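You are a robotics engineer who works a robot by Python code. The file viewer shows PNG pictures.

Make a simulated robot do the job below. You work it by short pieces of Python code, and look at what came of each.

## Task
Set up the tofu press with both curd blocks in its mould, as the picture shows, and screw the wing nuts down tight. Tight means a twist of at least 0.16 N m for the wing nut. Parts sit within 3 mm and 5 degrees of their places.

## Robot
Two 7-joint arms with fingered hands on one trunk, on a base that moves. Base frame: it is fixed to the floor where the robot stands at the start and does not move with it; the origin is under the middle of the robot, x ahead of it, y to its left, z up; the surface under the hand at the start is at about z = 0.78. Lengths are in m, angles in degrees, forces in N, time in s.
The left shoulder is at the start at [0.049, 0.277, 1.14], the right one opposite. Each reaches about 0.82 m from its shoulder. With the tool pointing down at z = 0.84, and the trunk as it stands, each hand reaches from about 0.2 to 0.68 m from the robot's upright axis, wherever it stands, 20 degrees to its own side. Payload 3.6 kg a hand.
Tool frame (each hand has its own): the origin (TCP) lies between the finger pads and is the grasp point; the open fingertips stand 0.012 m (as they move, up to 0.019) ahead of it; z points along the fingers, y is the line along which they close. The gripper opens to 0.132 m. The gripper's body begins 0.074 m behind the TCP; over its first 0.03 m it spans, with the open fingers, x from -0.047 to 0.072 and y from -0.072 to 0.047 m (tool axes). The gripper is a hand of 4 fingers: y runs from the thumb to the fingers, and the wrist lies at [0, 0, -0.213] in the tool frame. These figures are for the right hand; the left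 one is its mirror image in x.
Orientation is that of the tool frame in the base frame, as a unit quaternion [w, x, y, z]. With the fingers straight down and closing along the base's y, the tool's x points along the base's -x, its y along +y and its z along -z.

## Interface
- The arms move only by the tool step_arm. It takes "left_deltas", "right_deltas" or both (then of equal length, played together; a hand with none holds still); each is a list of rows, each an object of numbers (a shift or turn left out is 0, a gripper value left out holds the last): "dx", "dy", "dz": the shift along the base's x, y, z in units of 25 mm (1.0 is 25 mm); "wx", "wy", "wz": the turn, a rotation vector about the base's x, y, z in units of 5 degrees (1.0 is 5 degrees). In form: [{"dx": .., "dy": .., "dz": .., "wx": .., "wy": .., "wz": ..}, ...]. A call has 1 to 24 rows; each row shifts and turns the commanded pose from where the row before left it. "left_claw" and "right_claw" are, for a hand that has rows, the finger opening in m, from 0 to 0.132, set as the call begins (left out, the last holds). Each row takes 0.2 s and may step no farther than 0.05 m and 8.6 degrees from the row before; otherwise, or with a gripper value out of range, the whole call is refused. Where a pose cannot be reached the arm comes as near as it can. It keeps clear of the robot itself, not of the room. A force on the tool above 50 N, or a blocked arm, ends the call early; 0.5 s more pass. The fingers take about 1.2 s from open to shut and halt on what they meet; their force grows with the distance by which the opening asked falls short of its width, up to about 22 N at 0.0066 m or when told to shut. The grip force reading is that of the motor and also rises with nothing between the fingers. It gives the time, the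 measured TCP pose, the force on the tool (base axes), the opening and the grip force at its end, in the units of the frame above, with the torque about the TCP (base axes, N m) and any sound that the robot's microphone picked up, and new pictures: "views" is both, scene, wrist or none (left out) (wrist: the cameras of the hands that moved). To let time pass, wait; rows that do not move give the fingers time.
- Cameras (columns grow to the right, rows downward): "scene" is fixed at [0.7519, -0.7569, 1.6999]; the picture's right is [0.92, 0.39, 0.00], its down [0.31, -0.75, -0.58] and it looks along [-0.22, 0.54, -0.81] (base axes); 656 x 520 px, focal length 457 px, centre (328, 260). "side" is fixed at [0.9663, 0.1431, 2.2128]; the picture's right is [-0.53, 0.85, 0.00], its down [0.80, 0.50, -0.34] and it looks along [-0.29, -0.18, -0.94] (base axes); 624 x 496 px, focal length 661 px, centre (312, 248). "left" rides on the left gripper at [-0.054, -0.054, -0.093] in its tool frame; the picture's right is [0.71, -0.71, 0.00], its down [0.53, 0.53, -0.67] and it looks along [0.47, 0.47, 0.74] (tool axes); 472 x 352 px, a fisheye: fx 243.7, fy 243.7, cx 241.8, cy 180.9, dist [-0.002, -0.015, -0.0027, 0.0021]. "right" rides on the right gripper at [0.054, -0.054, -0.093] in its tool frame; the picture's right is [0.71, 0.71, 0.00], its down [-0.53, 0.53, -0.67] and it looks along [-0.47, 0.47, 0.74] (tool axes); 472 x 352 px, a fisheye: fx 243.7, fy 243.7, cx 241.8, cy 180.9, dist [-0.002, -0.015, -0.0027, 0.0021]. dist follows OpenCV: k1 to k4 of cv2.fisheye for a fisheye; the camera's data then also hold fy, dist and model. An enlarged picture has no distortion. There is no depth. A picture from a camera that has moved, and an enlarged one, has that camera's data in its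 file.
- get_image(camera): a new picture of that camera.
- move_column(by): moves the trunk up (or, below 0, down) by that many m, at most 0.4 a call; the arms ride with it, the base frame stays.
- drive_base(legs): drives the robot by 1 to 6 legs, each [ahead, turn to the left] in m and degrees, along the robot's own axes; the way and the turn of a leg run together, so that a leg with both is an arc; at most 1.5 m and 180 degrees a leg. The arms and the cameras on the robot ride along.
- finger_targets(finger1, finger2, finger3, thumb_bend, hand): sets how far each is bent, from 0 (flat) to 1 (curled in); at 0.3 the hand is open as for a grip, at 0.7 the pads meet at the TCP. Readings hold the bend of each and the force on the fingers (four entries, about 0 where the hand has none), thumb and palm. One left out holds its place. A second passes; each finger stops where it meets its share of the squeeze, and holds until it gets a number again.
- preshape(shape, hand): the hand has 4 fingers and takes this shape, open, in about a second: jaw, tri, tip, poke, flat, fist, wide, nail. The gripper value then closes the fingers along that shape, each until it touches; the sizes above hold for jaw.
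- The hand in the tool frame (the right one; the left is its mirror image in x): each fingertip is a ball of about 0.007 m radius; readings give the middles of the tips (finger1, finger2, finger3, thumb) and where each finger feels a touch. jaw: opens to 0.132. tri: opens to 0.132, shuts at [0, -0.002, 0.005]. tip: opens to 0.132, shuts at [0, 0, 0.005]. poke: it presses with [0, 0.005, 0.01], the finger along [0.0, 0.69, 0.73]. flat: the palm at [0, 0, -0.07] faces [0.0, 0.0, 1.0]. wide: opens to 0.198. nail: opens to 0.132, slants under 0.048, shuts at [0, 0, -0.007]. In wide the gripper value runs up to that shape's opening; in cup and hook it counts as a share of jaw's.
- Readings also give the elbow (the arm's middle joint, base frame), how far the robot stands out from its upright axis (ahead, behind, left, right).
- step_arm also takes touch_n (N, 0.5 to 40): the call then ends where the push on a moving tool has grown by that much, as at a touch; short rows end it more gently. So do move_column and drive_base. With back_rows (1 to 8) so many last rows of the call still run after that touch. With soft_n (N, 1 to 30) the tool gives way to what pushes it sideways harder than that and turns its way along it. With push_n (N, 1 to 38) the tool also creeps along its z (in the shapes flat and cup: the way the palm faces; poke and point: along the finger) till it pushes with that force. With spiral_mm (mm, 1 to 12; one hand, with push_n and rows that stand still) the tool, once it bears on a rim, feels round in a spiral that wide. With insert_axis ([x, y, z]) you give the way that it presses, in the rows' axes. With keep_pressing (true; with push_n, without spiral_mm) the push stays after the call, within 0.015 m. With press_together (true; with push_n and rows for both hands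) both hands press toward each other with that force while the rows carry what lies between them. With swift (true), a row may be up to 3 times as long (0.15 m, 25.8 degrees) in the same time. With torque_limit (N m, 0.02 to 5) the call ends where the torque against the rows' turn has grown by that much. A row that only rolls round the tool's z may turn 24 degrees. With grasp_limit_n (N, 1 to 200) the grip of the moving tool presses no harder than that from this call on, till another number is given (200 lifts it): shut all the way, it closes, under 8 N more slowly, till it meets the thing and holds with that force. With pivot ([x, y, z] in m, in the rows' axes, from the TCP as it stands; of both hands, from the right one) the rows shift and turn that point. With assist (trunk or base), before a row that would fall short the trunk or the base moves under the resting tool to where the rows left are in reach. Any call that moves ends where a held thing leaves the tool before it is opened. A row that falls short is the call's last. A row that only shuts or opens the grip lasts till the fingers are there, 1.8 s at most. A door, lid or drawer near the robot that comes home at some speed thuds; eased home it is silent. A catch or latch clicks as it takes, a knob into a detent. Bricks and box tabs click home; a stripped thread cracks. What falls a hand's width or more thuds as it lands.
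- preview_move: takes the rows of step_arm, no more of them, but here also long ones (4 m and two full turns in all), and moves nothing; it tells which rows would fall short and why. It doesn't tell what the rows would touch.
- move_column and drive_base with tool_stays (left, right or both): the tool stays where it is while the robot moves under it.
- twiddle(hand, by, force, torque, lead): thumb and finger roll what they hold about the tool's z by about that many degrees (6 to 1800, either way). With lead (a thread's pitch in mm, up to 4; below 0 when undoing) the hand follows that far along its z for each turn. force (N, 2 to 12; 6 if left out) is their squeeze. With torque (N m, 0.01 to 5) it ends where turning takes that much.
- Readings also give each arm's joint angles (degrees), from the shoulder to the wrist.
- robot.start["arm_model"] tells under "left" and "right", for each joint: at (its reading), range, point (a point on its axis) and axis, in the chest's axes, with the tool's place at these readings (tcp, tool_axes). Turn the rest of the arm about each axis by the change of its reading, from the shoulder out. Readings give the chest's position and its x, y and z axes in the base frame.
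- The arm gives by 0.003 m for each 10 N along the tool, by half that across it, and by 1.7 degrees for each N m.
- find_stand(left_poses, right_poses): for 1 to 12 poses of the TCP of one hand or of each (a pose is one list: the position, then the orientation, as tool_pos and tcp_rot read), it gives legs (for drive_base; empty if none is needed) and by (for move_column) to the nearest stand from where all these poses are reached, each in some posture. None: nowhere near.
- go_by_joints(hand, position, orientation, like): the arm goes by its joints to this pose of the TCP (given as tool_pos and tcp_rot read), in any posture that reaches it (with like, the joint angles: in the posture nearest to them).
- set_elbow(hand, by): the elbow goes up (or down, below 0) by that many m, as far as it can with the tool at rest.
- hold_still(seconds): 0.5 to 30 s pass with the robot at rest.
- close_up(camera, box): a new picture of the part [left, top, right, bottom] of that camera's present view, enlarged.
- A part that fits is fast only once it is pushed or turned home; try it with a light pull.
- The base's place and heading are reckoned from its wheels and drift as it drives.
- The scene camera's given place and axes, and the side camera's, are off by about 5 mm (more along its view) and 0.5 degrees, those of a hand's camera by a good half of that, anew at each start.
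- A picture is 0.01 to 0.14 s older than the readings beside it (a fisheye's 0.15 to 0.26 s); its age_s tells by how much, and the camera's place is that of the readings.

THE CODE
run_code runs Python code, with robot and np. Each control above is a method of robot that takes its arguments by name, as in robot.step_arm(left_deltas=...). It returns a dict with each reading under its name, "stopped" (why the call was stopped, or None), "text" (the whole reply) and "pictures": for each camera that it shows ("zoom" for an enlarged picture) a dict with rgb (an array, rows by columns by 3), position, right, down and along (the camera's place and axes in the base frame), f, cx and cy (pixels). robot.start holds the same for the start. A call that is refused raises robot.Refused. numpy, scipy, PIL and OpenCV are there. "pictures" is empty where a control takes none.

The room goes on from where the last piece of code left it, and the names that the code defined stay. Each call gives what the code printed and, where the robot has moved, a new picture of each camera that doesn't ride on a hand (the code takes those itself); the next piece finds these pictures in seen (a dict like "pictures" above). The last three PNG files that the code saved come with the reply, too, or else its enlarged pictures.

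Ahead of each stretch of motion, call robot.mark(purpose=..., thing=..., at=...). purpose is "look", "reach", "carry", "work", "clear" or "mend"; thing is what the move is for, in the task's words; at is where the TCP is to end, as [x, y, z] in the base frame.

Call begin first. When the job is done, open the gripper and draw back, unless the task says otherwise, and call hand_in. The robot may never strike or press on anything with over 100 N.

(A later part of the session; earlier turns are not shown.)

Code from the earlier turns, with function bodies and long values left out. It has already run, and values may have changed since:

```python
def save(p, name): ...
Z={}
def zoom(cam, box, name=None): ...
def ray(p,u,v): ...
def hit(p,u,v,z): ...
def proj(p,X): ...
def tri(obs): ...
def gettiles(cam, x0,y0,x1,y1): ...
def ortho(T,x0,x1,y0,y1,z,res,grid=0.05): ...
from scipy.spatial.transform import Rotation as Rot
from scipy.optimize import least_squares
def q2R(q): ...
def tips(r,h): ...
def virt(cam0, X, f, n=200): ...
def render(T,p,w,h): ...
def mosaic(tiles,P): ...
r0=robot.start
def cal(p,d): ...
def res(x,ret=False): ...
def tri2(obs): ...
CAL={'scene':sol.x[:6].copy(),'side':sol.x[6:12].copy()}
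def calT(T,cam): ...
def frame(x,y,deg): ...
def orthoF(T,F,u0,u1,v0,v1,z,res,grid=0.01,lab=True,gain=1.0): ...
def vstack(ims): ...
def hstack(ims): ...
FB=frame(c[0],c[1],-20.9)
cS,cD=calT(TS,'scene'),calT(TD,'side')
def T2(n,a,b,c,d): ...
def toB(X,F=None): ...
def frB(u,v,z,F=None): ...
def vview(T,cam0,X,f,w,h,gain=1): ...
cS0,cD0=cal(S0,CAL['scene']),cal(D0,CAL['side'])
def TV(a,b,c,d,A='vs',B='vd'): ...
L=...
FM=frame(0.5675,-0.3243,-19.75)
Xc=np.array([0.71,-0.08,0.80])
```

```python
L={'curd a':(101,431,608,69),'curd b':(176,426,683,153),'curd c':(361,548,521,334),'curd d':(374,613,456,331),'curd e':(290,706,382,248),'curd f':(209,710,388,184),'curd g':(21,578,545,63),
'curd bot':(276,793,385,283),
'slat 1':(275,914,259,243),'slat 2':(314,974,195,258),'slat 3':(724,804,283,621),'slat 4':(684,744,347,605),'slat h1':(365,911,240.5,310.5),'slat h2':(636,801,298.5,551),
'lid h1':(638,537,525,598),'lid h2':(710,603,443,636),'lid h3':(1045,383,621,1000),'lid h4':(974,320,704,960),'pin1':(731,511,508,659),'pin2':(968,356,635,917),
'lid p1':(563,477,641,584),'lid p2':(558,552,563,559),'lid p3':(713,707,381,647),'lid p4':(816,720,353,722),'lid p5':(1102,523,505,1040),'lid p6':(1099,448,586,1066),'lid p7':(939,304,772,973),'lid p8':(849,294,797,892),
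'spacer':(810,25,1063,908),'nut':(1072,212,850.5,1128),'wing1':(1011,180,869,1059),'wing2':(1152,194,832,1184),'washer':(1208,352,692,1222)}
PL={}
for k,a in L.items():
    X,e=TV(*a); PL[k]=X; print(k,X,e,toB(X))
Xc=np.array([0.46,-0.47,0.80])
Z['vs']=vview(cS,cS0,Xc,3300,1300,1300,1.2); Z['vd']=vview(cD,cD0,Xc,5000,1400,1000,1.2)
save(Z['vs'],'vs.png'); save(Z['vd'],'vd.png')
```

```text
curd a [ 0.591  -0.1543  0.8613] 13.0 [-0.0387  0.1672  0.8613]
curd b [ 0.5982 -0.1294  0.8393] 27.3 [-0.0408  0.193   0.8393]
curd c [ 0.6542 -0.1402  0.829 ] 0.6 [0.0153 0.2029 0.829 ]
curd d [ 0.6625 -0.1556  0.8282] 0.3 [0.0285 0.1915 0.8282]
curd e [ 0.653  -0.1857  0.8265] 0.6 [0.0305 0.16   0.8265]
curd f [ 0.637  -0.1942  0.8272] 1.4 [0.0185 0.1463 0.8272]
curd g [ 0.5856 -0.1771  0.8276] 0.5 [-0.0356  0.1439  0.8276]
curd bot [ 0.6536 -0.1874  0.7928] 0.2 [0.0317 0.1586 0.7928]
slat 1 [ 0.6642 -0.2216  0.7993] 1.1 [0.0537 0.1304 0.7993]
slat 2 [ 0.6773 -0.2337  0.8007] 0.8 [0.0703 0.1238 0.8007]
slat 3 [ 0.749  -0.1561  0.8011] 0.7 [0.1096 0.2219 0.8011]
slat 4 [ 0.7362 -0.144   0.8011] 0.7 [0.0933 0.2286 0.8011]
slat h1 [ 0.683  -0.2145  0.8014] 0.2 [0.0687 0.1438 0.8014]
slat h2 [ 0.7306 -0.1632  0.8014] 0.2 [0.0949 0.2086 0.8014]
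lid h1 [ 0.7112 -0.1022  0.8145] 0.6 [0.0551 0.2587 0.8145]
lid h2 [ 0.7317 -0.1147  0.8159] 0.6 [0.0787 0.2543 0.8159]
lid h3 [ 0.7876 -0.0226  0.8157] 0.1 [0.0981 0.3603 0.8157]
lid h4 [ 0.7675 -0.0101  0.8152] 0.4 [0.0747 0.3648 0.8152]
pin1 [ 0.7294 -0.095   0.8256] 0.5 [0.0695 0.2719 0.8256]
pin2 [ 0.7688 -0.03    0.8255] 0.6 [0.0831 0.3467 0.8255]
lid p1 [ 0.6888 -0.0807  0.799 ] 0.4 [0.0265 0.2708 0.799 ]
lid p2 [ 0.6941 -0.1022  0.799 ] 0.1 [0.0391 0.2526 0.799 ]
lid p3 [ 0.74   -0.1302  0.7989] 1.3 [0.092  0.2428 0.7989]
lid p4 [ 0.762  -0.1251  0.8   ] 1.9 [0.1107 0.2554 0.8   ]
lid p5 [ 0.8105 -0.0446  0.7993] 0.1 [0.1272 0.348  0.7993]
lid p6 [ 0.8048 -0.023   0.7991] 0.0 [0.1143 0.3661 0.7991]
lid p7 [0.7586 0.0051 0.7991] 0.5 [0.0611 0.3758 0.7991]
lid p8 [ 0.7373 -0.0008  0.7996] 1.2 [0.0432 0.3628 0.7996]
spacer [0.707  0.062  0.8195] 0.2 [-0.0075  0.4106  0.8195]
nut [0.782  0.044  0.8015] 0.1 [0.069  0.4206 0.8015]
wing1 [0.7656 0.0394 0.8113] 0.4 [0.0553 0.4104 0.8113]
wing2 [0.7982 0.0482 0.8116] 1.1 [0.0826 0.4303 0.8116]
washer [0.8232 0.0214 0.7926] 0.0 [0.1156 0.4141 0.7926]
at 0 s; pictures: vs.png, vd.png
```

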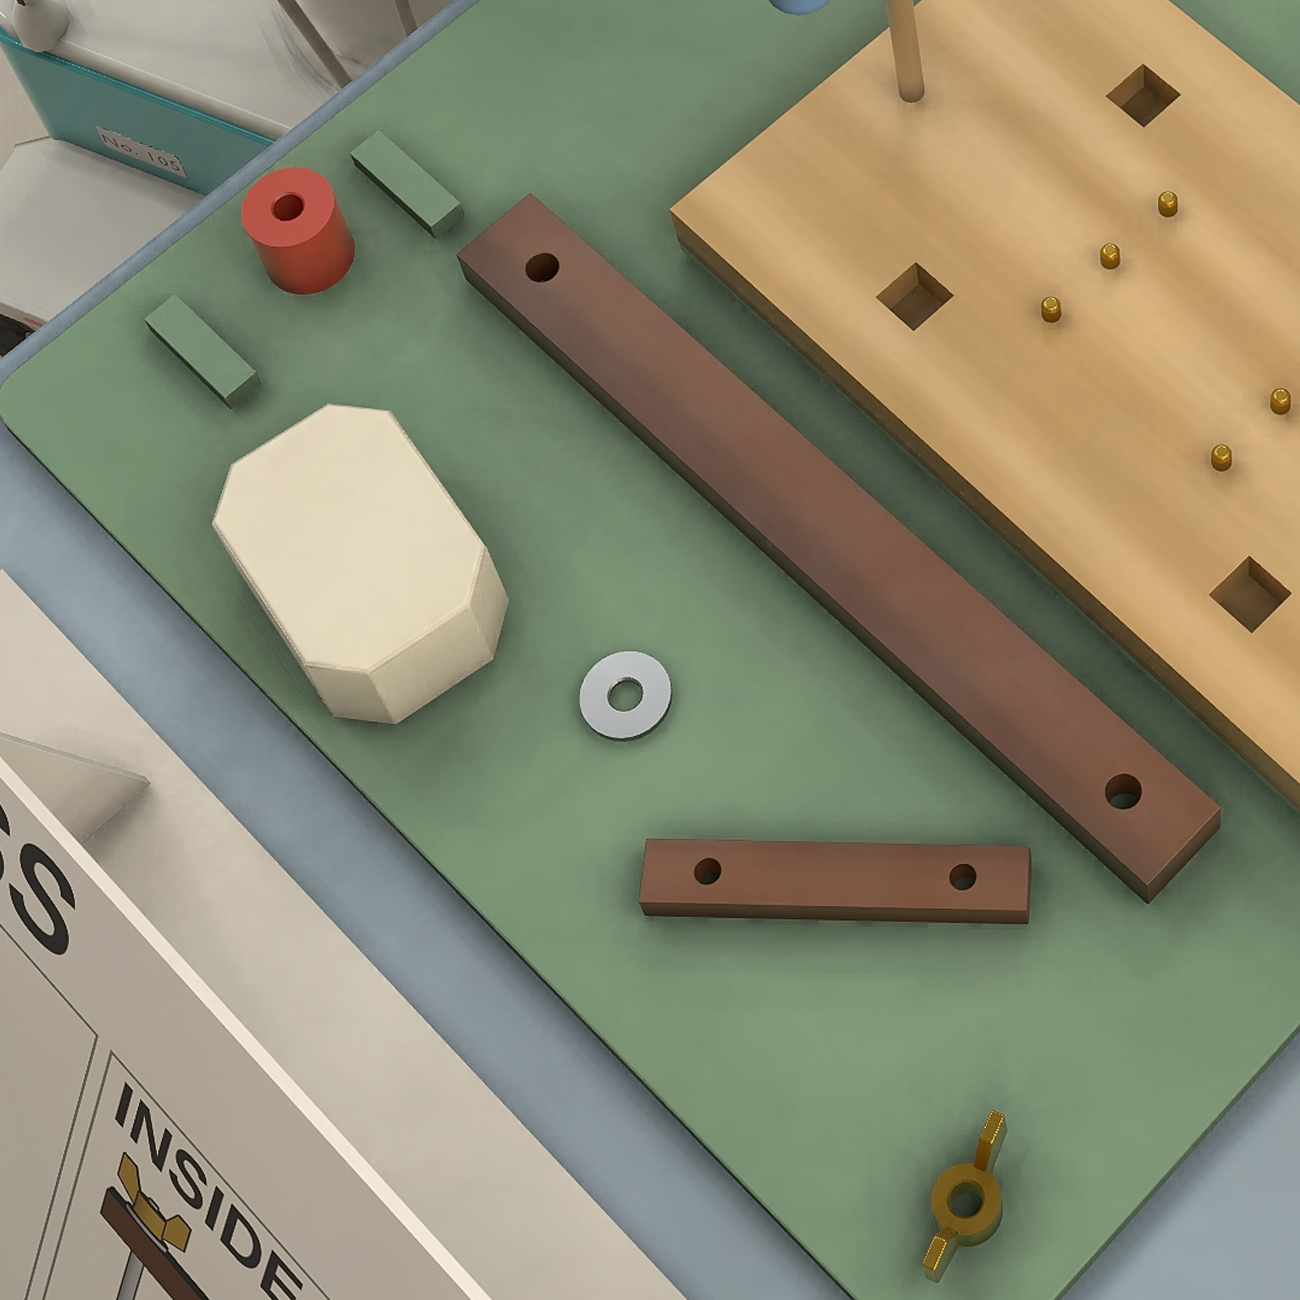

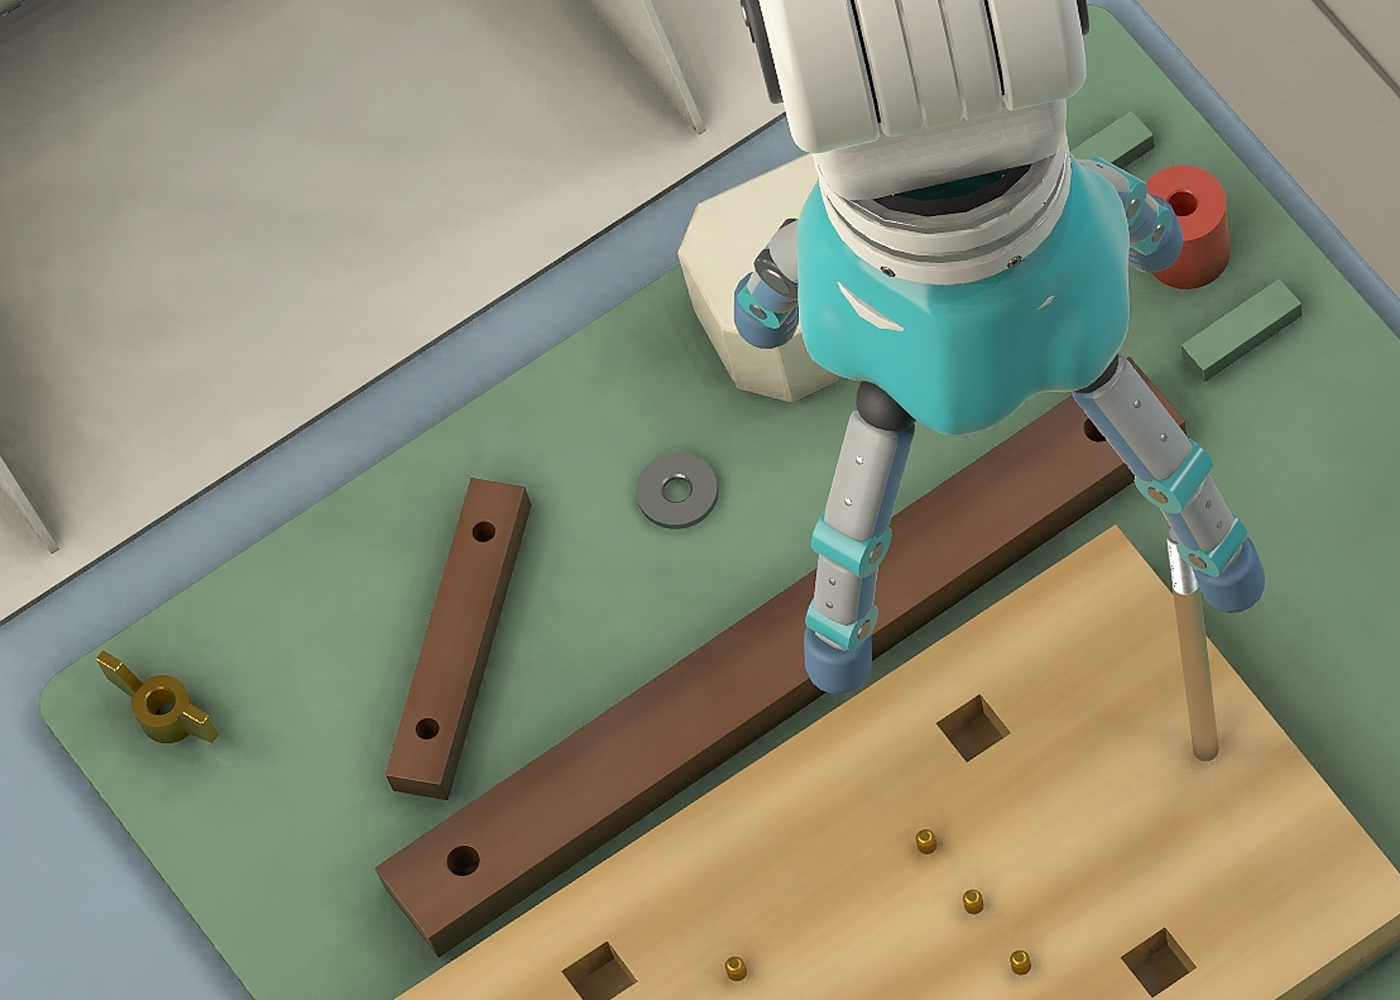

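```python
L={'slatR h1':(707,871,483.5,532),'slatR h2':(962.5,877,427,728.5),'bar hF':(1123,791,463,860),'bar c1':(1147,880,376,871),'bar c2':(1220,809,430,936),'bar b':(1220,826,437,957),'washerR':(625.5,694,676.5,488),'spacerR':(288,207,1183,203),'nutR':(965.5,1198,160.5,699),'wR1':(993,1124,199,716),'wR2':(937,1251,110,662),'pin':(1221,452,736,964),'pin2':(1051,304,926,838),
'curdR 1':(369,672,680,251),'curdR2':(306,662,697,207)}
for k,a in L.items():
    X,e=TV(*a); PL[k]=X; print(k,X,e,toB(X))
for n,uv,z in (('bar hN',(542,267),0.806),('c1',(329,405),0.828),('c2',(390,411),.828),('c3',(484,546),.828),('c4',(468,604),.828),('c5',(369,672),.828),('c6',(306,662),.828),('c7',(213,523),.828),('c8',(232,465),.828)):
    PL[n]=hit(Z['vs'],*uv,z); print(n,PL[n])
def Rdown(deg):  # tool pointing down; deg = heading of tool y minus 90
    return Rot.from_euler('z',deg,degrees=True).as_matrix()@np.diag([-1.,1,-1])
def R2q(R):
    q=Rot.from_matrix(R).as_quat(); return [float(q[3]),float(q[0]),float(q[1]),float(q[2])]
def pose(p,deg): return [float(x) for x in p]+R2q(Rdown(deg))
for nm,P in dict(washL=[0.823,0.021,0.80],nutL=[0.782,0.044,0.80],lid=[0.749,-0.0625,0.81],spL=[0.707,0.062,0.81],p4=[0.663,0.067,0.86],p1=[0.494,0.127,0.86],slat=[0.707,-0.189,0.80],rodF=[0.681,-0.368,0.97],nutR=[0.608,-0.572,0.8],spR=[0.297,-0.392,0.81]).items():
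    print(nm, robot.find_stand(right_poses=[pose(P,-20)])['text'],'|', robot.find_stand(left_poses=[pose(P,-20)])['text'])
```

```text
slatR h1 [ 0.5058 -0.5211  0.8011] 1.3 [ 0.0125 -0.2059  0.8011]
slatR h2 [ 0.5709 -0.4954  0.8012] 0.7 [ 0.0643 -0.1587  0.8012]
bar hF [ 0.6024 -0.4575  0.8055] 0.5 [ 0.0801 -0.1121  0.8055]
bar c1 [ 0.619  -0.478   0.8055] 2.4 [ 0.103  -0.1253  0.8055]
bar c2 [ 0.6285 -0.4515  0.8046] 0.8 [ 0.1024 -0.0971  0.8046]
bar b [ 0.6291 -0.4514  0.7905] 1.1 [ 0.1029 -0.0968  0.7905]
washerR [ 0.4576 -0.4821  0.7925] 0.5 [-0.0463 -0.1867  0.7925]
spacerR [ 0.2967 -0.3924  0.8188] 0.8 [-0.2287 -0.1603  0.8188]
nutR [ 0.6075 -0.5717  0.8019] 0.1 [ 0.1257 -0.2169  0.8019]
wR1 [ 0.6077 -0.5539  0.8101] 0.5 [ 0.1195 -0.2002  0.8101]
wR2 [ 0.608  -0.5881  0.8111] 0.3 [ 0.1319 -0.2321  0.8111]
pin [ 0.5909 -0.3599  0.8232] 0.2 [ 0.0346 -0.025   0.8232]
pin2 [ 0.5258 -0.3349  0.8231] 0.6 [-0.0351 -0.0248  0.8231]
curdR 1 [ 0.4008 -0.5145  0.8279] 0.2 [-0.0879 -0.2372  0.8279]
curdR2 [ 0.3843 -0.519   0.8287] 2.6 [-0.1017 -0.2473  0.8287]
bar hN [ 0.3726 -0.3752  0.806 ]
c1 [ 0.3475 -0.4484  0.828 ]
c2 [ 0.3648 -0.4432  0.828 ]
c3 [ 0.4111 -0.4695  0.828 ]
c4 [ 0.4158 -0.4865  0.828 ]
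c5 [ 0.4007 -0.5145  0.828 ]
c6 [ 0.3831 -0.5187  0.828 ]
c7 [ 0.3367 -0.4931  0.828 ]
c8 [ 0.3319 -0.4756  0.828 ]
washL legs: [[0.0, 56.3], [0.2704, 0.0], [0.0, -26.3]]
by: -0.1 | legs: [[0.075, 0.0], [0.0, -60.0]]
by: -0.1
nutL legs: [[0.0, 56.3], [0.2704, 0.0], [0.0, -26.3]]
by: 0.0 | legs: [[0.075, 0.0], [0.0, -60.0]]
by: 0.0
lid legs: [[0.0, 45.0], [0.1061, 0.0], [0.0, -15.0]]
by: -0.2 | legs: [[0.075, 0.0], [0.0, -60.0]]
by: 0.0
spL legs: [[0.0, 45.0], [0.1061, 0.0], [0.0, -15.0]]
by: -0.1 | legs: [[0.0, -45.0], [0.1061, 0.0], [0.0, 15.0]]
by: 0.0
p4 legs: [[0.0, 56.3], [0.2704, 0.0], [0.0, -56.3]]
by: 0.0 | legs: [[0.0, -45.0], [0.1061, 0.0], [0.0, 30.0]]
by: -0.1
p1 legs: [[0.0, 63.4], [0.1677, 0.0], [0.0, -63.4]]
by: 0.0 | legs: []
by: 0.0
slat legs: [[0.075, 0.0], [0.0, 30.0]]
by: 0.0 | legs: [[0.075, 0.0], [0.0, -60.0]]
by: 0.0
rodF legs: [[0.075, 0.0], [0.0, 30.0]]
by: 0.0 | legs: [[0.075, 0.0], [0.0, -90.0]]
by: 0.0
nutR legs: [[0.0, -90.0], [0.15, 0.0], [0.0, 120.0]]
by: -0.1 | legs: [[0.0, -90.0], [0.225, 0.0]]
by: 0.0
spR legs: []
by: 0.0 | legs: [[0.0, -90.0], [0.225, 0.0], [0.0, 75.0]]
by: 0.0
at 0 s; pictures: scene, side
```

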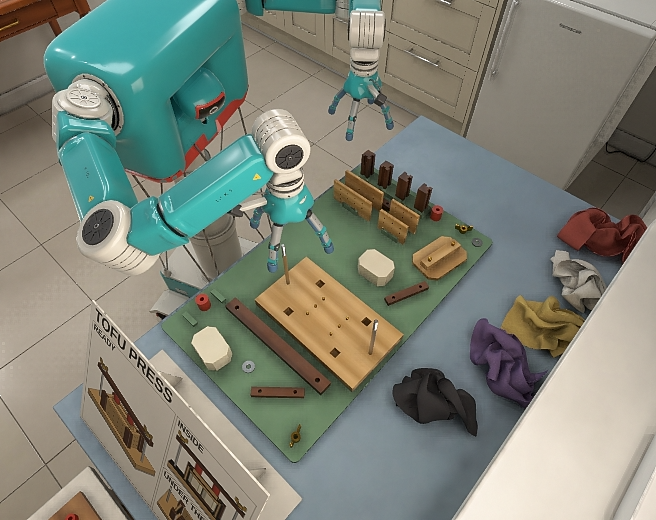

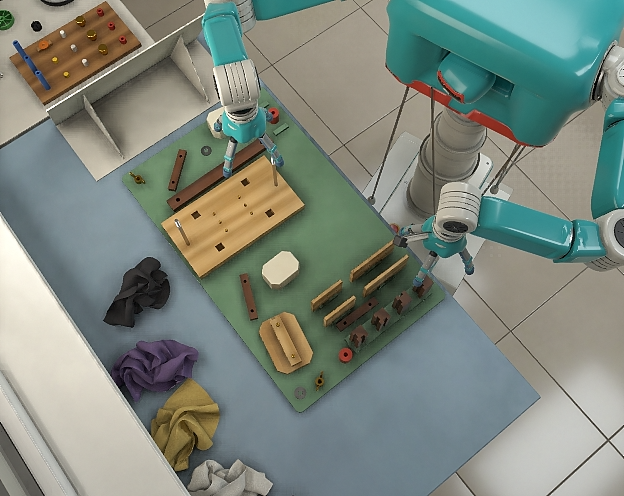

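```python
zoom('scene',[20,0,340,340],'s_rob.png')
zoom('side',[340,0,624,310],'d_rob.png')
```

```text
at 0 s; pictures: s_rob.png, d_rob.png
```

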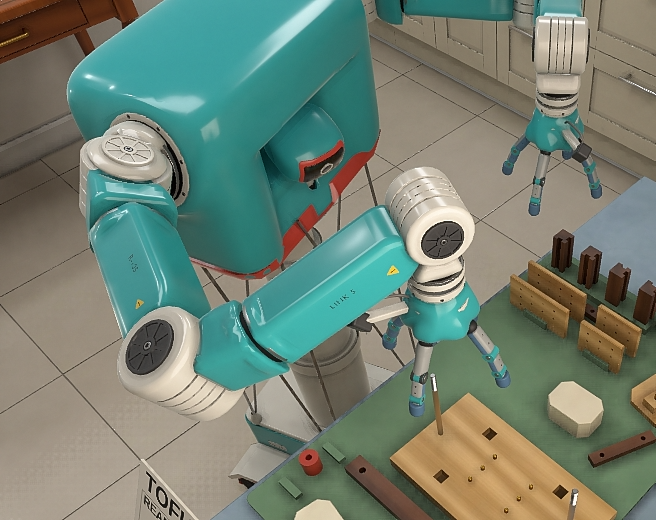

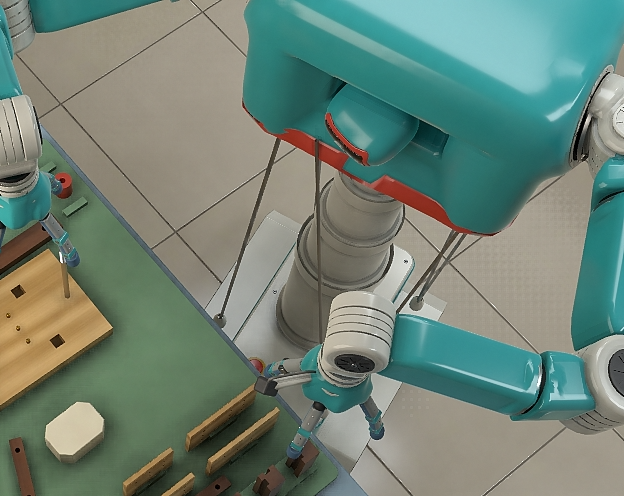

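```python
for k,a in {'chest cam':(325,168,342,142),'chest RF':(268,272,250,118),'chest LF':(376,148,470,233),'strutR top':(283,272,278,140),'strutL top':(367,165,455,232),'col':(314,238,350,178)}.items():
    print(k,T2('rob',*a))
ps=cal(Z['s_rob.png'],CAL['scene']); pd=cal(Z['d_rob.png'],CAL['side'])
for z in (0.2,0.25,0.3): print(z,hit(pd,219,319,z),hit(pd,415,302,z),hit(ps,255,418,z),hit(pd,258,366,z), hit(pd,276,210,z),hit(pd,446,303,z))
print([toB(hit(pd,u,v,0.787),FM) for u,v in ((100,183),(230,340),(355,480))], toB([0.0018,-0.0035,0],FM))
AM=robot.start['arm_model']
def fk(h,q,full=False):
    m=AM[h]; R=np.eye(3); t=np.zeros(3); P=[];A=[]
    for i in range(7):
        p=np.array(m['point'][i]); a=np.array(m['axis'][i]); a=a/np.linalg.norm(a)
        P.append(R@p+t); A.append(R@a)
        Ri=Rot.from_rotvec(a*np.radians(q[i]-m['at'][i])).as_matrix()
        t=t+R@(p-Ri@p); R=R@Ri
    X=R@np.array(m['tcp'])+t; Rt=R@np.array(m['tool_axes']).T
    return (X,Rt,np.array(P),np.array(A)) if full else (X,Rt)
CR=np.array(r0['chest axes']).T; CP=np.array(r0['chest position'])
for h in ('left','right'):
    X,Rt,P,A=fk(h,AM[h]['at'],True); print(CP+CR@X, '\n',CR@Rt,'\n',CP+P@CR.T, np.linalg.norm(P[3]-P[1]),np.linalg.norm(P[5]-P[3]))
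```

```text
chest cam (array([ 0.156 , -0.0334,  1.0256]), np.float64(1.5))
chest RF (array([ 0.1206, -0.1792,  0.9258]), np.float64(0.2))
chest LF (array([0.1154, 0.1687, 0.9162]), np.float64(0.7))
strutR top (array([ 0.1044, -0.1363,  0.8814]), np.float64(1.3))
strutL top (array([0.104 , 0.1504, 0.8877]), np.float64(0.8))
col (array([ 0.084 , -0.0206,  0.8499]), np.float64(1.0))
0.2 [ 0.1041 -0.1734  0.2   ] [-0.1474  0.1538  0.2   ] [-0.2149 -0.092   0.2   ] [ 0.1522 -0.0525  0.2   ] [-0.1833 -0.1998  0.2   ] [-0.1798  0.2097  0.2   ]
0.25 [ 0.1255 -0.1654  0.25  ] [-0.1198  0.1536  0.25  ] [-0.1825 -0.1141  0.25  ] [ 0.1723 -0.0476  0.25  ] [-0.1548 -0.1912  0.25  ] [-0.1514  0.2081  0.25  ]
0.3 [ 0.1468 -0.1575  0.3   ] [-0.0922  0.1534  0.3   ] [-0.1501 -0.1361  0.3   ] [ 0.1925 -0.0426  0.3   ] [-0.1263 -0.1826  0.3   ] [-0.123   0.2065  0.3   ]
[array([-0.2846, -0.1328,  0.787 ]), array([-0.2737,  0.1935,  0.787 ]), array([-0.2749,  0.4634,  0.787 ])] [-0.6408  0.1108  0.    ]
[0.4678 0.1154 0.9905] 
 [[-0.9999 -0.0002  0.0002]
 [-0.0002  1.      0.    ]
 [-0.0002  0.     -0.9999]] 
 [[0.0277 0.2135 1.1234]
 [0.0483 0.2763 1.1394]
 [0.1347 0.3121 1.1358]
 [0.3474 0.3694 1.1343]
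 [0.4047 0.2946 1.156 ]
 [0.4678 0.1154 1.2034]
 [0.4677 0.1154 1.1484]] 0.3133240814236914 0.28944334506082536
[ 0.4892 -0.3095  1.0447] 
 [[-0.9999 -0.0006  0.0002]
 [-0.0006  1.     -0.0006]
 [-0.0002 -0.0006 -0.9999]] 
 [[ 0.0277 -0.2157  1.1234]
 [ 0.0475 -0.2795  1.1362]
 [ 0.1143 -0.345   1.1323]
 [ 0.2889 -0.4792  1.1358]
 [ 0.3676 -0.4383  1.1742]
 [ 0.4892 -0.3094  1.2576]
 [ 0.4892 -0.3094  1.2026]] 0.313347698252277 0.2894537095979252
at 0 s; pictures: none, as the robot has not moved
```

```python
def legs2pose(legs,x=0,y=0,th=0):
    for a,t in legs:
        tr=np.radians(t); h=np.radians(th)
        if abs(tr)<1e-6: x+=a*np.cos(h); y+=a*np.sin(h)
        else:
            R=a/tr; x+=R*(np.sin(h+tr)-np.sin(h)); y+=-R*(np.cos(h+tr)-np.cos(h))
        th+=t
    return x,y,th
for u in (0.1,0.15,0.2,0.25,0.3,0.4,0.5):
    P=frB(u,0.1,0.85,FM)
    r=robot.find_stand(right_poses=[pose(P,-20)])
    if r.get('legs') is None: print(u,r['text']); continue
    x,y,th=legs2pose(r['legs']); print(u,r['legs'],r['by'],toB([x,y,0],FM),th+19.75)
```

```text
0.1 [[0.075, 0.0], [0.0, 30.0]] 0.0 [-0.5731  0.1388  0.    ] 49.75
0.15 [[0.075, 0.0], [0.0, 30.0]] -0.1 [-0.5731  0.1388  0.    ] 49.75
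0.2 [[0.0, -45.0], [0.1061, 0.0], [0.0, 105.0]] 0.0 [-0.5477  0.0682  0.    ] 79.75
0.25 [[0.15, 0.0], [0.0, 60.0]] 0.0 [-0.5025  0.1641  0.    ] 79.75
0.3 [[0.15, 0.0], [0.0, 60.0]] 0.0 [-0.5025  0.1641  0.    ] 79.75
0.4 legs: None
by: None
0.5 legs: None
by: None
at 0 s; pictures: scene, side
```

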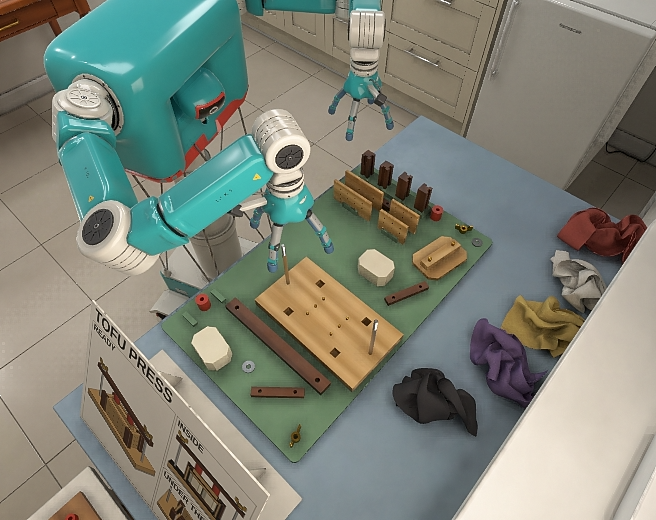

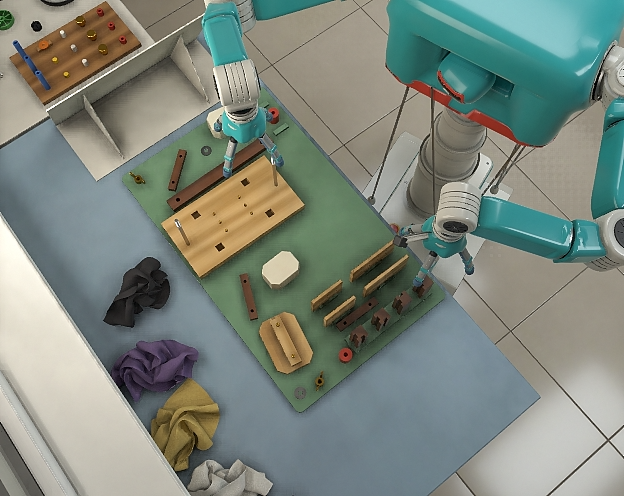

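```python
def M(u,v,z): return frB(u,v,z,FM)
def B(u,v,z): return frB(u,v,z,FB)
KL={'P1':M(-.2218,.4006,.865),'P1up':M(-.2218,.4006,.95),'P4':M(-.0418,.4006,.865),'W1':M(-.176,.285,.85),'W1up':M(-.176,.285,.95),'slat3':M(-.1,.355,.80),'slatL':np.array([.707,-.189,.80]),'lid':np.array([.749,-.0625,.81]),'washL':np.array([.8232,.0214,.80]),'FR':B(.069,-.049,.88),'rodF':B(.122,0,.96)}
KR={'nutR':np.array([.6075,-.5717,.80]),'spR':np.array([.2967,-.3924,.81]),'curdR':np.array([.374,-.481,.82]),'slatRp':B(0,-.025,.83),'cen':B(0,0,1.0),'rodN':B(-.122,0,.96),'rodF':B(.122,0,.96)}
def dists(u,v,dth,dz,K,side):
    th=np.radians(-19.75+dth); c=M(u,v,0)
    sh=c+np.array([0.047*np.cos(th)-side*0.279*np.sin(th),0.047*np.sin(th)+side*0.279*np.cos(th),1.139+dz])
    return {k:round(float(np.linalg.norm(X+[0,0,0.213]-sh)),3) for k,X in K.items()}
for st in [(-0.46,0.0,-5,0),(-0.46,-0.03,-5,0),(-0.47,-0.05,-8,0),(-0.45,0.0,0,0),(-0.47,0.03,0,0)]:
    print(st,'\n L',dists(*st,KL,1),'\n R',dists(*st,KR,-1))
for st in [(-0.50,0.33,25,0),(-0.50,0.31,30,0)]:
    print(st,'\n R',dists(*st,{**KL,**KR},-1))
for v in (-0.2,-0.1,0,0.1,0.2,0.3):
  for u in (0.2,0.3,0.35):
    for hnd in ('left',):
        r=robot.find_stand(**{hnd+'_poses':[pose(M(u,v,0.85),-20)]})
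        if r.get('legs') is None: continue
        x,y,th=legs2pose(r['legs']); print(hnd,u,v,r['by'],toB([x,y,0],FM),th+19.75)
for u in (0.05,0.1,0.13,0.16):
    r=robot.find_stand(left_poses=[pose(M(u,0.3,0.85),-20)],right_poses=[pose(M(u,-0.25,0.85),-20)])
    if r.get('legs') is None: print(u,None); continue
    x,y,th=legs2pose(r['legs']); print('both',u,r['by'],toB([x,y,0],FM),th+19.75)
```

```text
(-0.46, 0.0, -5, 0) 
 L {'P1': 0.218, 'P1up': 0.211, 'P4': 0.374, 'W1': 0.226, 'W1up': 0.215, 'slat3': 0.325, 'slatL': 0.501, 'lid': 0.486, 'washL': 0.546, 'FR': 0.562, 'rodF': 0.582} 
 R {'nutR': 0.576, 'spR': 0.268, 'curdR': 0.333, 'slatRp': 0.516, 'cen': 0.526, 'rodN': 0.426, 'rodF': 0.626}
(-0.46, -0.03, -5, 0) 
 L {'P1': 0.237, 'P1up': 0.23, 'P4': 0.386, 'W1': 0.23, 'W1up': 0.218, 'slat3': 0.334, 'slatL': 0.496, 'lid': 0.489, 'washL': 0.554, 'FR': 0.545, 'rodF': 0.568} 
 R {'nutR': 0.58, 'spR': 0.283, 'curdR': 0.341, 'slatRp': 0.532, 'cen': 0.542, 'rodN': 0.447, 'rodF': 0.64}
(-0.47, -0.05, -8, 0) 
 L {'P1': 0.251, 'P1up': 0.245, 'P4': 0.392, 'W1': 0.231, 'W1up': 0.22, 'slat3': 0.339, 'slatL': 0.489, 'lid': 0.489, 'washL': 0.558, 'FR': 0.529, 'rodF': 0.554} 
 R {'nutR': 0.608, 'spR': 0.313, 'curdR': 0.37, 'slatRp': 0.563, 'cen': 0.574, 'rodN': 0.479, 'rodF': 0.672}
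(-0.45, 0.0, 0, 0) 
 L {'P1': 0.227, 'P1up': 0.22, 'P4': 0.386, 'W1': 0.239, 'W1up': 0.228, 'slat3': 0.337, 'slatL': 0.515, 'lid': 0.5, 'washL': 0.558, 'FR': 0.577, 'rodF': 0.597} 
 R {'nutR': 0.542, 'spR': 0.241, 'curdR': 0.301, 'slatRp': 0.486, 'cen': 0.496, 'rodN': 0.399, 'rodF': 0.594}
(-0.47, 0.03, 0, 0) 
 L {'P1': 0.229, 'P1up': 0.222, 'P4': 0.397, 'W1': 0.26, 'W1up': 0.249, 'slat3': 0.35, 'slatL': 0.541, 'lid': 0.519, 'washL': 0.571, 'FR': 0.61, 'rodF': 0.629} 
 R {'nutR': 0.559, 'spR': 0.242, 'curdR': 0.314, 'slatRp': 0.488, 'cen': 0.496, 'rodN': 0.394, 'rodF': 0.599}
(-0.5, 0.33, 25, 0) 
 R {'P1': 0.331, 'P1up': 0.326, 'P4': 0.43, 'W1': 0.26, 'W1up': 0.25, 'slat3': 0.374, 'slatL': 0.45, 'lid': 0.486, 'washL': 0.574, 'FR': 0.436, 'rodF': 0.473, 'nutR': 0.573, 'spR': 0.298, 'curdR': 0.389, 'slatRp': 0.373, 'cen': 0.361, 'rodN': 0.24}
(-0.5, 0.31, 30, 0) 
 R {'P1': 0.33, 'P1up': 0.325, 'P4': 0.42, 'W1': 0.252, 'W1up': 0.242, 'slat3': 0.365, 'slatL': 0.432, 'lid': 0.471, 'washL': 0.561, 'FR': 0.416, 'rodF': 0.453, 'nutR': 0.554, 'spR': 0.287, 'curdR': 0.375, 'slatRp': 0.353, 'cen': 0.341, 'rodN': 0.22}
left 0.2 -0.2 0.0 [-0.5423 -0.1689  0.    ] -70.25
left 0.2 -0.1 0.0 [-0.5423 -0.1689  0.    ] -70.25
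left 0.2 0 -0.1 [-0.5477  0.0682  0.    ] -70.25
left 0.2 0.1 0.0 [-0.5477  0.0682  0.    ] -70.25
left 0.3 0.1 -0.1 [-0.5477  0.0682  0.    ] -70.25
left 0.2 0.2 0.0 [-0.5477  0.0682  0.    ] -70.25
left 0.2 0.3 0.0 [-0.5532  0.3053  0.    ] -70.25
both 0.05 -0.2 [-0.5224 -0.0023  0.    ] 4.75
0.1 None
0.13 None
0.16 None
at 0 s; pictures: scene, side
```

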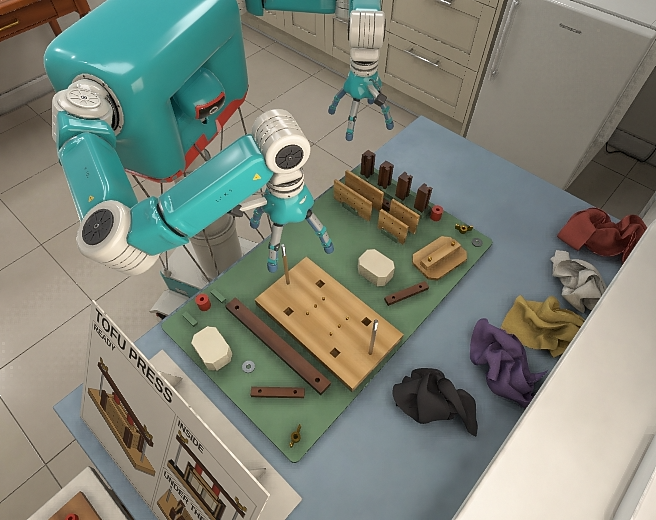

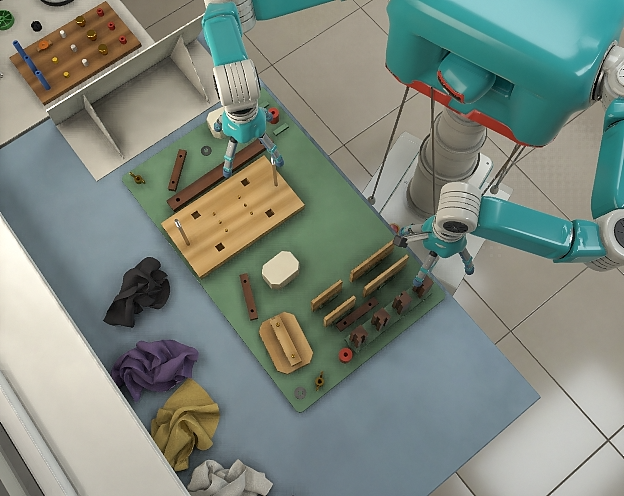

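```python
def row(dp,dw):
    return dict(dx=float(dp[0]/0.025),dy=float(dp[1]/0.025),dz=float(dp[2]/0.025),wx=float(np.degrees(dw[0])/5),wy=float(np.degrees(dw[1])/5),wz=float(np.degrees(dw[2])/5))
ST=(-0.51,0.31,28.0)
c=M(ST[0],ST[1],0); thS=-19.75+ST[2]; print(c,thS)
def emu(X,deg):
    R=Rot.from_euler('z',-0.1-thS,degrees=True).as_matrix()
    return R@(X-c)+[0.0018,-0.0035,0], deg-0.1-thS
p0=np.array(r0['right_tool_pos'])
for k,X in {**KL,**KR}.items():
    out=[]
    for deg in (-200,-155,-110,-65,-20,25,70,115,160):
        Xe,de=emu(X,deg)
        mid=np.array([Xe[0],Xe[1],max(0.98,Xe[2])])
        r=robot.preview_move(right_deltas=[row(mid-p0,[0,0,np.radians(de)/2]),row([0,0,0],[0,0,np.radians(de)/2]),row(Xe-mid,[0,0,0])])
        out.append(r['text'][:14])
        if deg==-20: tx=r['text']
    print(k,out); print('    ',tx)
```

```text
[0.1923 0.1398 0.    ] 8.25
P1 ['right hand wou', 'every row is i', 'every row is i', 'every row is i', 'every row is i', 'every row is i', 'every row is i', 'every row is i', 'every row is i']
     every row is in reach
right fingertips at the last pose, as now bent (base frame): [[0.234, -0.025, 0.861], [0.331, 0.004, 0.861], [0.36, -0.093, 0.861], [0.262, -0.124, 0.861]]
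P1up ['every row is i', 'every row is i', 'every row is i', 'every row is i', 'every row is i', 'every row is i', 'every row is i', 'every row is i', 'every row is i']
     every row is in reach
right fingertips at the last pose, as now bent (base frame): [[0.234, -0.025, 0.946], [0.331, 0.004, 0.946], [0.36, -0.093, 0.946], [0.262, -0.124, 0.946]]
P4 ['every row is i', 'every row is i', 'every row is i', 'every row is i', 'every row is i', 'every row is i', 'every row is i', 'every row is i', 'every row is i']
     every row is in reach
right fingertips at the last pose, as now bent (base frame): [[0.392, -0.11, 0.861], [0.49, -0.081, 0.861], [0.519, -0.178, 0.861], [0.421, -0.208, 0.861]]
W1 ['right hand wou', 'every row is i', 'every row is i', 'every row is i', 'every row is i', 'every row is i', 'every row is i', 'every row is i', 'every row is i']
     every row is in reach
right fingertips at the last pose, as now bent (base frame): [[0.22, -0.149, 0.846], [0.317, -0.12, 0.846], [0.346, -0.217, 0.846], [0.248, -0.247, 0.846]]
W1up ['right hand wou', 'every row is i', 'every row is i', 'every row is i', 'every row is i', 'every row is i', 'every row is i', 'every row is i', 'every row is i']
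     every row is in reach
right fingertips at the last pose, as now bent (base frame): [[0.22, -0.149, 0.946], [0.317, -0.12, 0.946], [0.346, -0.217, 0.946], [0.248, -0.247, 0.946]]
slat3 ['right hand wou', 'every row is i', 'every row is i', 'every row is i', 'every row is i', 'every row is i', 'every row is i', 'every row is i', 'every row is i']
     every row is in reach
right fingertips at the last pose, as now bent (base frame): [[0.32, -0.123, 0.796], [0.417, -0.094, 0.796], [0.446, -0.191, 0.796], [0.348, -0.221, 0.796]]
slatL ['every row is i', 'every row is i', 'every row is i', 'every row is i', 'every row is i', 'every row is i', 'every row is i', 'every row is i', 'right hand wou']
     every row is in reach
right fingertips at the last pose, as now bent (base frame): [[0.398, -0.369, 0.796], [0.496, -0.34, 0.796], [0.525, -0.438, 0.796], [0.427, -0.468, 0.796]]
lid ['every row is i', 'every row is i', 'every row is i', 'every row is i', 'every row is i', 'every row is i', 'every row is i', 'every row is i', 'right hand wou']
     every row is in reach
right fingertips at the last pose, as now bent (base frame): [[0.458, -0.25, 0.806], [0.556, -0.221, 0.806], [0.585, -0.319, 0.806], [0.487, -0.349, 0.806]]
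washL ['every row is i', 'every row is i', 'every row is i', 'every row is i', 'every row is i', 'every row is i', 'every row is i', 'every row is i', 'right hand wou']
     every row is in reach
right fingertips at the last pose, as now bent (base frame): [[0.544, -0.178, 0.796], [0.641, -0.149, 0.796], [0.671, -0.246, 0.796], [0.573, -0.277, 0.796]]
FR ['every row is i', 'every row is i', 'every row is i', 'every row is i', 'every row is i', 'every row is i', 'every row is i', 'right hand wou', 'right hand wou']
     every row is in reach
right fingertips at the last pose, as now bent (base frame): [[0.277, -0.559, 0.876], [0.374, -0.53, 0.876], [0.404, -0.628, 0.876], [0.306, -0.658, 0.876]]
rodF ['every row is i', 'every row is i', 'every row is i', 'every row is i', 'every row is i', 'every row is i', 'every row is i', 'right hand wou', 'right hand wou']
     every row is in reach
right fingertips at the last pose, as now bent (base frame): [[0.347, -0.543, 0.956], [0.445, -0.513, 0.956], [0.474, -0.611, 0.956], [0.376, -0.641, 0.956]]
nutR ['every row is i', 'every row is i', 'every row is i', 'every row is i', 'every row is i', 'every row is i', 'right hand wou', 'right hand wou', 'right hand wou']
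     every row is in reach
right fingertips at the last pose, as now bent (base frame): [[0.244, -0.734, 0.796], [0.342, -0.704, 0.796], [0.371, -0.802, 0.796], [0.273, -0.832, 0.796]]
spR ['right hand wou', 'right hand wou', 'right hand wou', 'right hand wou', 'right hand wou', 'right hand wou', 'right hand wou', 'right hand wou', 'right hand wou']
     right hand would fall short: row 1, 2, 3 (row 1: joint 2, 4 at its end (1 is at the shoulder); short by 0.155 m and 4.0 degrees; another posture of the arm reaches the last pose; with assist the robot looks for a place from which the rows are in reach)
right fingertips at the last pose, as now bent (base frame): [[-0.037, -0.511, 0.806], [0.06, -0.482, 0.806], [0.09, -0.579, 0.806], [-0.008, -0.609, 0.806]]
curdR ['right hand wou', 'right hand wou', 'right hand wou', 'right hand wou', 'right hand wou', 'right hand wou', 'right hand wou', 'right hand wou', 'right hand wou']
     right hand would fall short: row 1, 2, 3 (row 1: joint 2 at its end (1 is at the shoulder); short by 0.085 m and 2.0 degrees; another posture of the arm reaches the last pose; with assist the robot looks for a place from which the rows are in reach)
right fingertips at the last pose, as now bent (base frame): [[0.026, -0.61, 0.816], [0.124, -0.581, 0.816], [0.153, -0.678, 0.816], [0.055, -0.708, 0.816]]
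slatRp ['every row is i', 'every row is i', 'every row is i', 'every row is i', 'every row is i', 'every row is i', 'every row is i', 'right hand wou', 'right hand wou']
     every row is in reach
right fingertips at the last pose, as now bent (base frame): [[0.228, -0.505, 0.826], [0.326, -0.476, 0.826], [0.355, -0.573, 0.826], [0.257, -0.603, 0.826]]
cen ['every row is i', 'every row is i', 'every row is i', 'every row is i', 'every row is i', 'every row is i', 'every row is i', 'right hand wou', 'right hand wou']
     every row is in reach
right fingertips at the last pose, as now bent (base frame): [[0.241, -0.483, 0.996], [0.338, -0.454, 0.996], [0.367, -0.551, 0.996], [0.269, -0.581, 0.996]]
rodN ['every row is i', 'every row is i', 'every row is i', 'every row is i', 'every row is i', 'every row is i', 'every row is i', 'every row is i', 'right hand wou']
     every row is in reach
right fingertips at the last pose, as now bent (base frame): [[0.134, -0.423, 0.956], [0.232, -0.394, 0.956], [0.261, -0.492, 0.956], [0.163, -0.522, 0.956]]
at 0 s; pictures: scene, side
```

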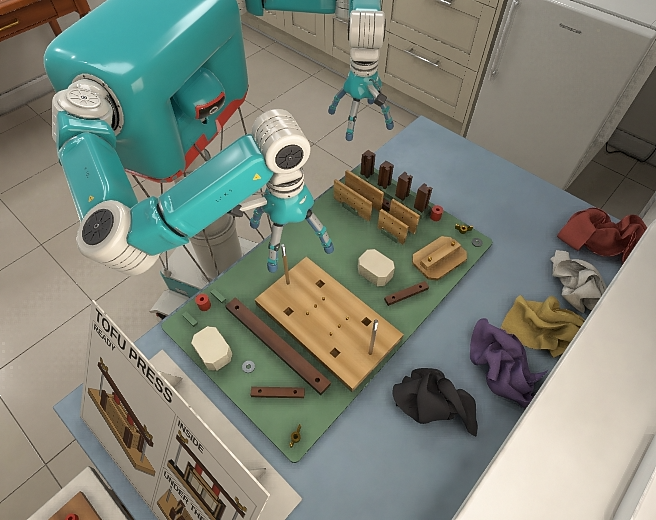

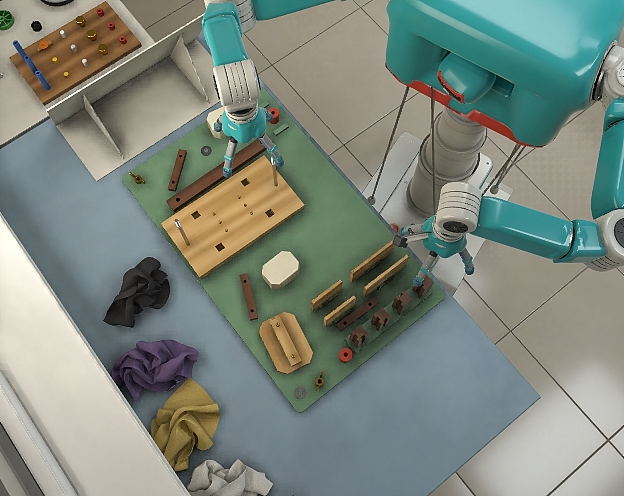

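```python
LIM=np.array(AM['right']['range'])
def ik(X,R,ez,q0,CPc=CP,CRc=CR):
    Xc=CRc.T@(X-CPc); Rc=CRc.T@R
    def f(q):
        x,r,P,A=fk('right',q,True)
        return np.r_[(x-Xc)*1000,Rot.from_matrix(r@Rc.T).as_rotvec()*300,((CPc+CRc@P[3])[2]-ez)*30]
    s=least_squares(f,np.clip(q0,LIM[:,0]+.1,LIM[:,1]-.1),bounds=(LIM[:,0],LIM[:,1]),max_nfev=60)
    x,r,P,A=fk('right',s.x,True)
    return s.x,np.linalg.norm(x-Xc),CPc+CRc@P[3]
def setST(st):
    global c,thS
    c=M(st[0],st[1],0); thS=-19.75+st[2]
q00=np.array(AM['right']['at'])
for st in [(-0.51,0.31,28),(-0.49,0.31,18),(-0.50,0.29,22)]:
    setST(st); print(st)
    for k in ('spR','curdR','rodN','nutR','washL','W1','P1'):
        X={**KL,**KR}[k]; Xe,de=emu(X,-20)
        for ez in (1.0,1.1,1.2):
            q,e,el=ik(Xe,Rdown(de),ez,q00); print('  ',k,ez,np.round(q),round(e*1000,1),el)
```

```text
(-0.51, 0.31, 28)
   spR 1.0 [  68.  147. -134.  134.   76.  -34.  -65.] 0.4 [-0.1259 -0.5069  1.2646]
   spR 1.1 [  68.  147. -134.  134.   76.  -34.  -65.] 0.2 [-0.1258 -0.5068  1.2648]
   spR 1.2 [  33.  135. -114.  135.   71.  -13.  -50.] 0.1 [-0.0317 -0.5297  1.3056]
   curdR 1.0 [  98.  147. -135.  112.   88.  -59.  -82.] 0.2 [-0.1295 -0.5321  1.182 ]
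   curdR 1.1 [  98.  147. -135.  112.   88.  -59.  -82.] 0.1 [-0.1295 -0.5321  1.1822]
   curdR 1.2 [  93.  144. -134.  112.   91.  -54.  -82.] 0.0 [-0.1187 -0.5362  1.2   ]
   rodN 1.0 [ -23.   71.   45.  141.   95. -115.  -27.] 0.0 [-0.0302 -0.5829  1.0487]
   rodN 1.1 [ -36.   78.   51.  141.   97. -104.  -28.] 0.0 [-0.0487 -0.5879  1.1   ]
   rodN 1.2 [-66.  86.  69. 140.  99. -87. -31.] 0.0 [-0.0622 -0.5811  1.1849]
   nutR 1.0 [  14.   63.   23.   50.   47.  -97. -103.] 0.0 [ 0.1063 -0.5618  1.    ]
   nutR 1.1 [ 20.  87. -40.  50. 103. -71. -96.] 0.0 [ 0.0989 -0.5891  1.1   ]
   nutR 1.2 [  60.   91. -111.   51.  138.  -57. -105.] 0.1 [ 0.1404 -0.5787  1.1527]
   washL 1.0 [ 62.  13. -16.  43.  29. -98. -44.] 0.0 [ 0.3296 -0.2873  1.    ]
   washL 1.1 [ 83.  29. -93.  44. 102. -71. -32.] 0.0 [ 0.356  -0.3229  1.1   ]
   washL 1.2 [  98.   21. -142.   43.  155.  -56.  -45.] 0.2 [ 0.3617 -0.2712  1.1518]
   W1 1.0 [  49.   48.  -55.  138.   70. -105.   29.] 0.0 [ 0.2623 -0.4645  1.    ]
   W1 1.1 [ 71.  56. -78. 139.  75. -84.  36.] 0.0 [ 0.2938 -0.4698  1.1   ]
   W1 1.2 [  95.   56. -105.  139.   78.  -63.   41.] 0.0 [ 0.3126 -0.4362  1.2   ]
   P1 1.0 [  62.   25.  -61.  122.   70. -108.   39.] 0.0 [ 0.324  -0.3369  1.    ]
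   P1 1.1 [ 81.  32. -78. 123.  80. -87.  45.] 0.0 [ 0.3524 -0.3429  1.1   ]
   P1 1.2 [100.  33. -97. 123.  89. -65.  47.] 0.0 [ 0.3544 -0.3157  1.2   ]
(-0.49, 0.31, 18)
   spR 1.0 [  94.  147. -139.  136.   71.  -56.  -64.] 0.3 [-0.1328 -0.5284  1.1909]
   spR 1.1 [  94.  147. -139.  136.   71.  -56.  -64.] 0.1 [-0.1328 -0.5284  1.1911]
   spR 1.2 [  86.  142. -136.  136.   72.  -50.  -62.] 0.3 [-0.1122 -0.5362  1.2165]
   curdR 1.0 [ 127.  147. -146.  112.   76.  -77.  -78.] 0.1 [-0.0911 -0.5524  1.106 ]
   curdR 1.1 [ 127.  147. -145.  112.   77.  -77.  -78.] 0.0 [-0.0912 -0.5524  1.1061]
   curdR 1.2 [  99.  131. -136.  113.   90.  -55.  -75.] 0.0 [-0.05   -0.5692  1.2   ]
   rodN 1.0 [   3.   74.   19.  139.   95. -115.  -23.] 0.0 [ 0.0626 -0.5862  1.0489]
   rodN 1.1 [  -4.   84.   20.  139.   97. -104.  -24.] 0.0 [ 0.0461 -0.5955  1.1   ]
   rodN 1.2 [-38. 102.  44. 137. 102. -83. -28.] 0.0 [ 0.0286 -0.5871  1.2   ]
   nutR 1.0 [  31.   57.   10.   47.   42.  -97. -102.] 0.0 [ 0.1804 -0.5321  1.    ]
   nutR 1.1 [ 48.  79. -65.  48. 103. -71. -95.] 0.0 [ 0.1764 -0.5637  1.1   ]
   nutR 1.2 [  83.   73. -146.   48.  159.  -54. -111.] 0.1 [ 0.2338 -0.5301  1.1614]
   washL 1.0 [ 84.   3. -73.  11.  86. -78. -48.] 4.8 [ 0.3404 -0.1854  1.0743]
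   washL 1.1 [ 84.   3. -76.  11.  89. -77. -48.] 4.8 [ 0.3404 -0.1854  1.0744]
   washL 1.2 [ 84.   3. -75.  11.  87. -78. -48.] 4.8 [ 0.3403 -0.1853  1.0744]
   W1 1.0 [  57.   38.  -61.  131.   70. -105.   25.] 0.0 [ 0.2998 -0.4072  1.    ]
   W1 1.1 [ 76.  44. -81. 132.  77. -84.  32.] 0.0 [ 0.3304 -0.4093  1.1   ]
   W1 1.2 [  98.   44. -103.  132.   82.  -62.   36.] 0.0 [ 0.3408 -0.3751  1.2   ]
   P1 1.0 [  66.   15.  -64.  115.   69. -108.   33.] 0.0 [ 0.3297 -0.2758  1.    ]
   P1 1.1 [ 84.  21. -79. 116.  81. -87.  39.] 0.0 [ 0.3592 -0.2796  1.1   ]
   P1 1.2 [103.  22. -96. 116.  92. -65.  40.] 0.0 [ 0.356  -0.2533  1.2   ]
(-0.5, 0.29, 22)
   spR 1.0 [  86.  147. -138.  138.   69.  -51.  -59.] 0.3 [-0.1345 -0.5218  1.2136]
   spR 1.1 [  51.  134. -116.  140.   67.  -29.  -46.] 0.4 [-0.0489 -0.5409  1.2793]
   spR 1.2 [  39.  132. -107.  140.   66.  -25.  -41.] 0.2 [-0.0264 -0.5418  1.2897]
   curdR 1.0 [ 117.  147. -142.  115.   79.  -71.  -75.] 0.1 [-0.1089 -0.5463  1.1301]
   curdR 1.1 [ 117.  147. -141.  115.   79.  -71.  -75.] 0.0 [-0.109  -0.5462  1.1303]
   curdR 1.2 [  96.  135. -135.  116.   88.  -55.  -73.] 0.0 [-0.0749 -0.5596  1.2   ]
   rodN 1.0 [  -1.   74.   23.  141.   96. -115.  -19.] 0.0 [ 0.0497 -0.5872  1.0485]
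   rodN 1.1 [  -9.   84.   26.  140.   98. -104.  -21.] 0.0 [ 0.0325 -0.596   1.1   ]
   rodN 1.2 [-48. 100.  53. 138. 101. -83. -25.] 0.0 [ 0.015  -0.5872  1.2   ]
   nutR 1.0 [ 23.  61.   9.  53.  50. -96. -97.] 0.0 [ 0.1449 -0.5492  1.    ]
   nutR 1.1 [ 37.  83. -54.  54. 100. -71. -90.] 0.0 [ 0.1434 -0.5771  1.1   ]
   nutR 1.2 [  79.   82. -132.   54.  144.  -53. -103.] 0.1 [ 0.1962 -0.5535  1.1667]
   washL 1.0 [ 83.   5. -71.  11.  84. -78. -47.] 5.2 [ 0.3446 -0.2001  1.0742]
   washL 1.1 [ 83.   5. -73.  11.  86. -78. -47.] 5.2 [ 0.3445 -0.1998  1.0743]
   washL 1.2 [ 83.   5. -74.  11.  87. -78. -47.] 5.2 [ 0.3445 -0.1998  1.0743]
   W1 1.0 [  56.   38.  -60.  131.   70. -105.   27.] 0.0 [ 0.2971 -0.4125  1.    ]
   W1 1.1 [ 76.  46. -80. 131.  77. -84.  33.] 0.0 [ 0.3273 -0.4158  1.1   ]
   W1 1.2 [  98.   45. -103.  131.   83.  -62.   37.] 0.0 [ 0.3384 -0.382   1.2   ]
   P1 1.0 [  65.   16.  -62.  113.   68. -108.   34.] 0.0 [ 0.3297 -0.283   1.    ]
   P1 1.1 [ 84.  23. -79. 114.  81. -87.  40.] 0.0 [ 0.359  -0.2884  1.1   ]
   P1 1.2 [103.  24. -96. 114.  92. -65.  41.] 0.0 [ 0.3565 -0.2622  1.2   ]
at 0 s; pictures: none, as the robot has not moved
```

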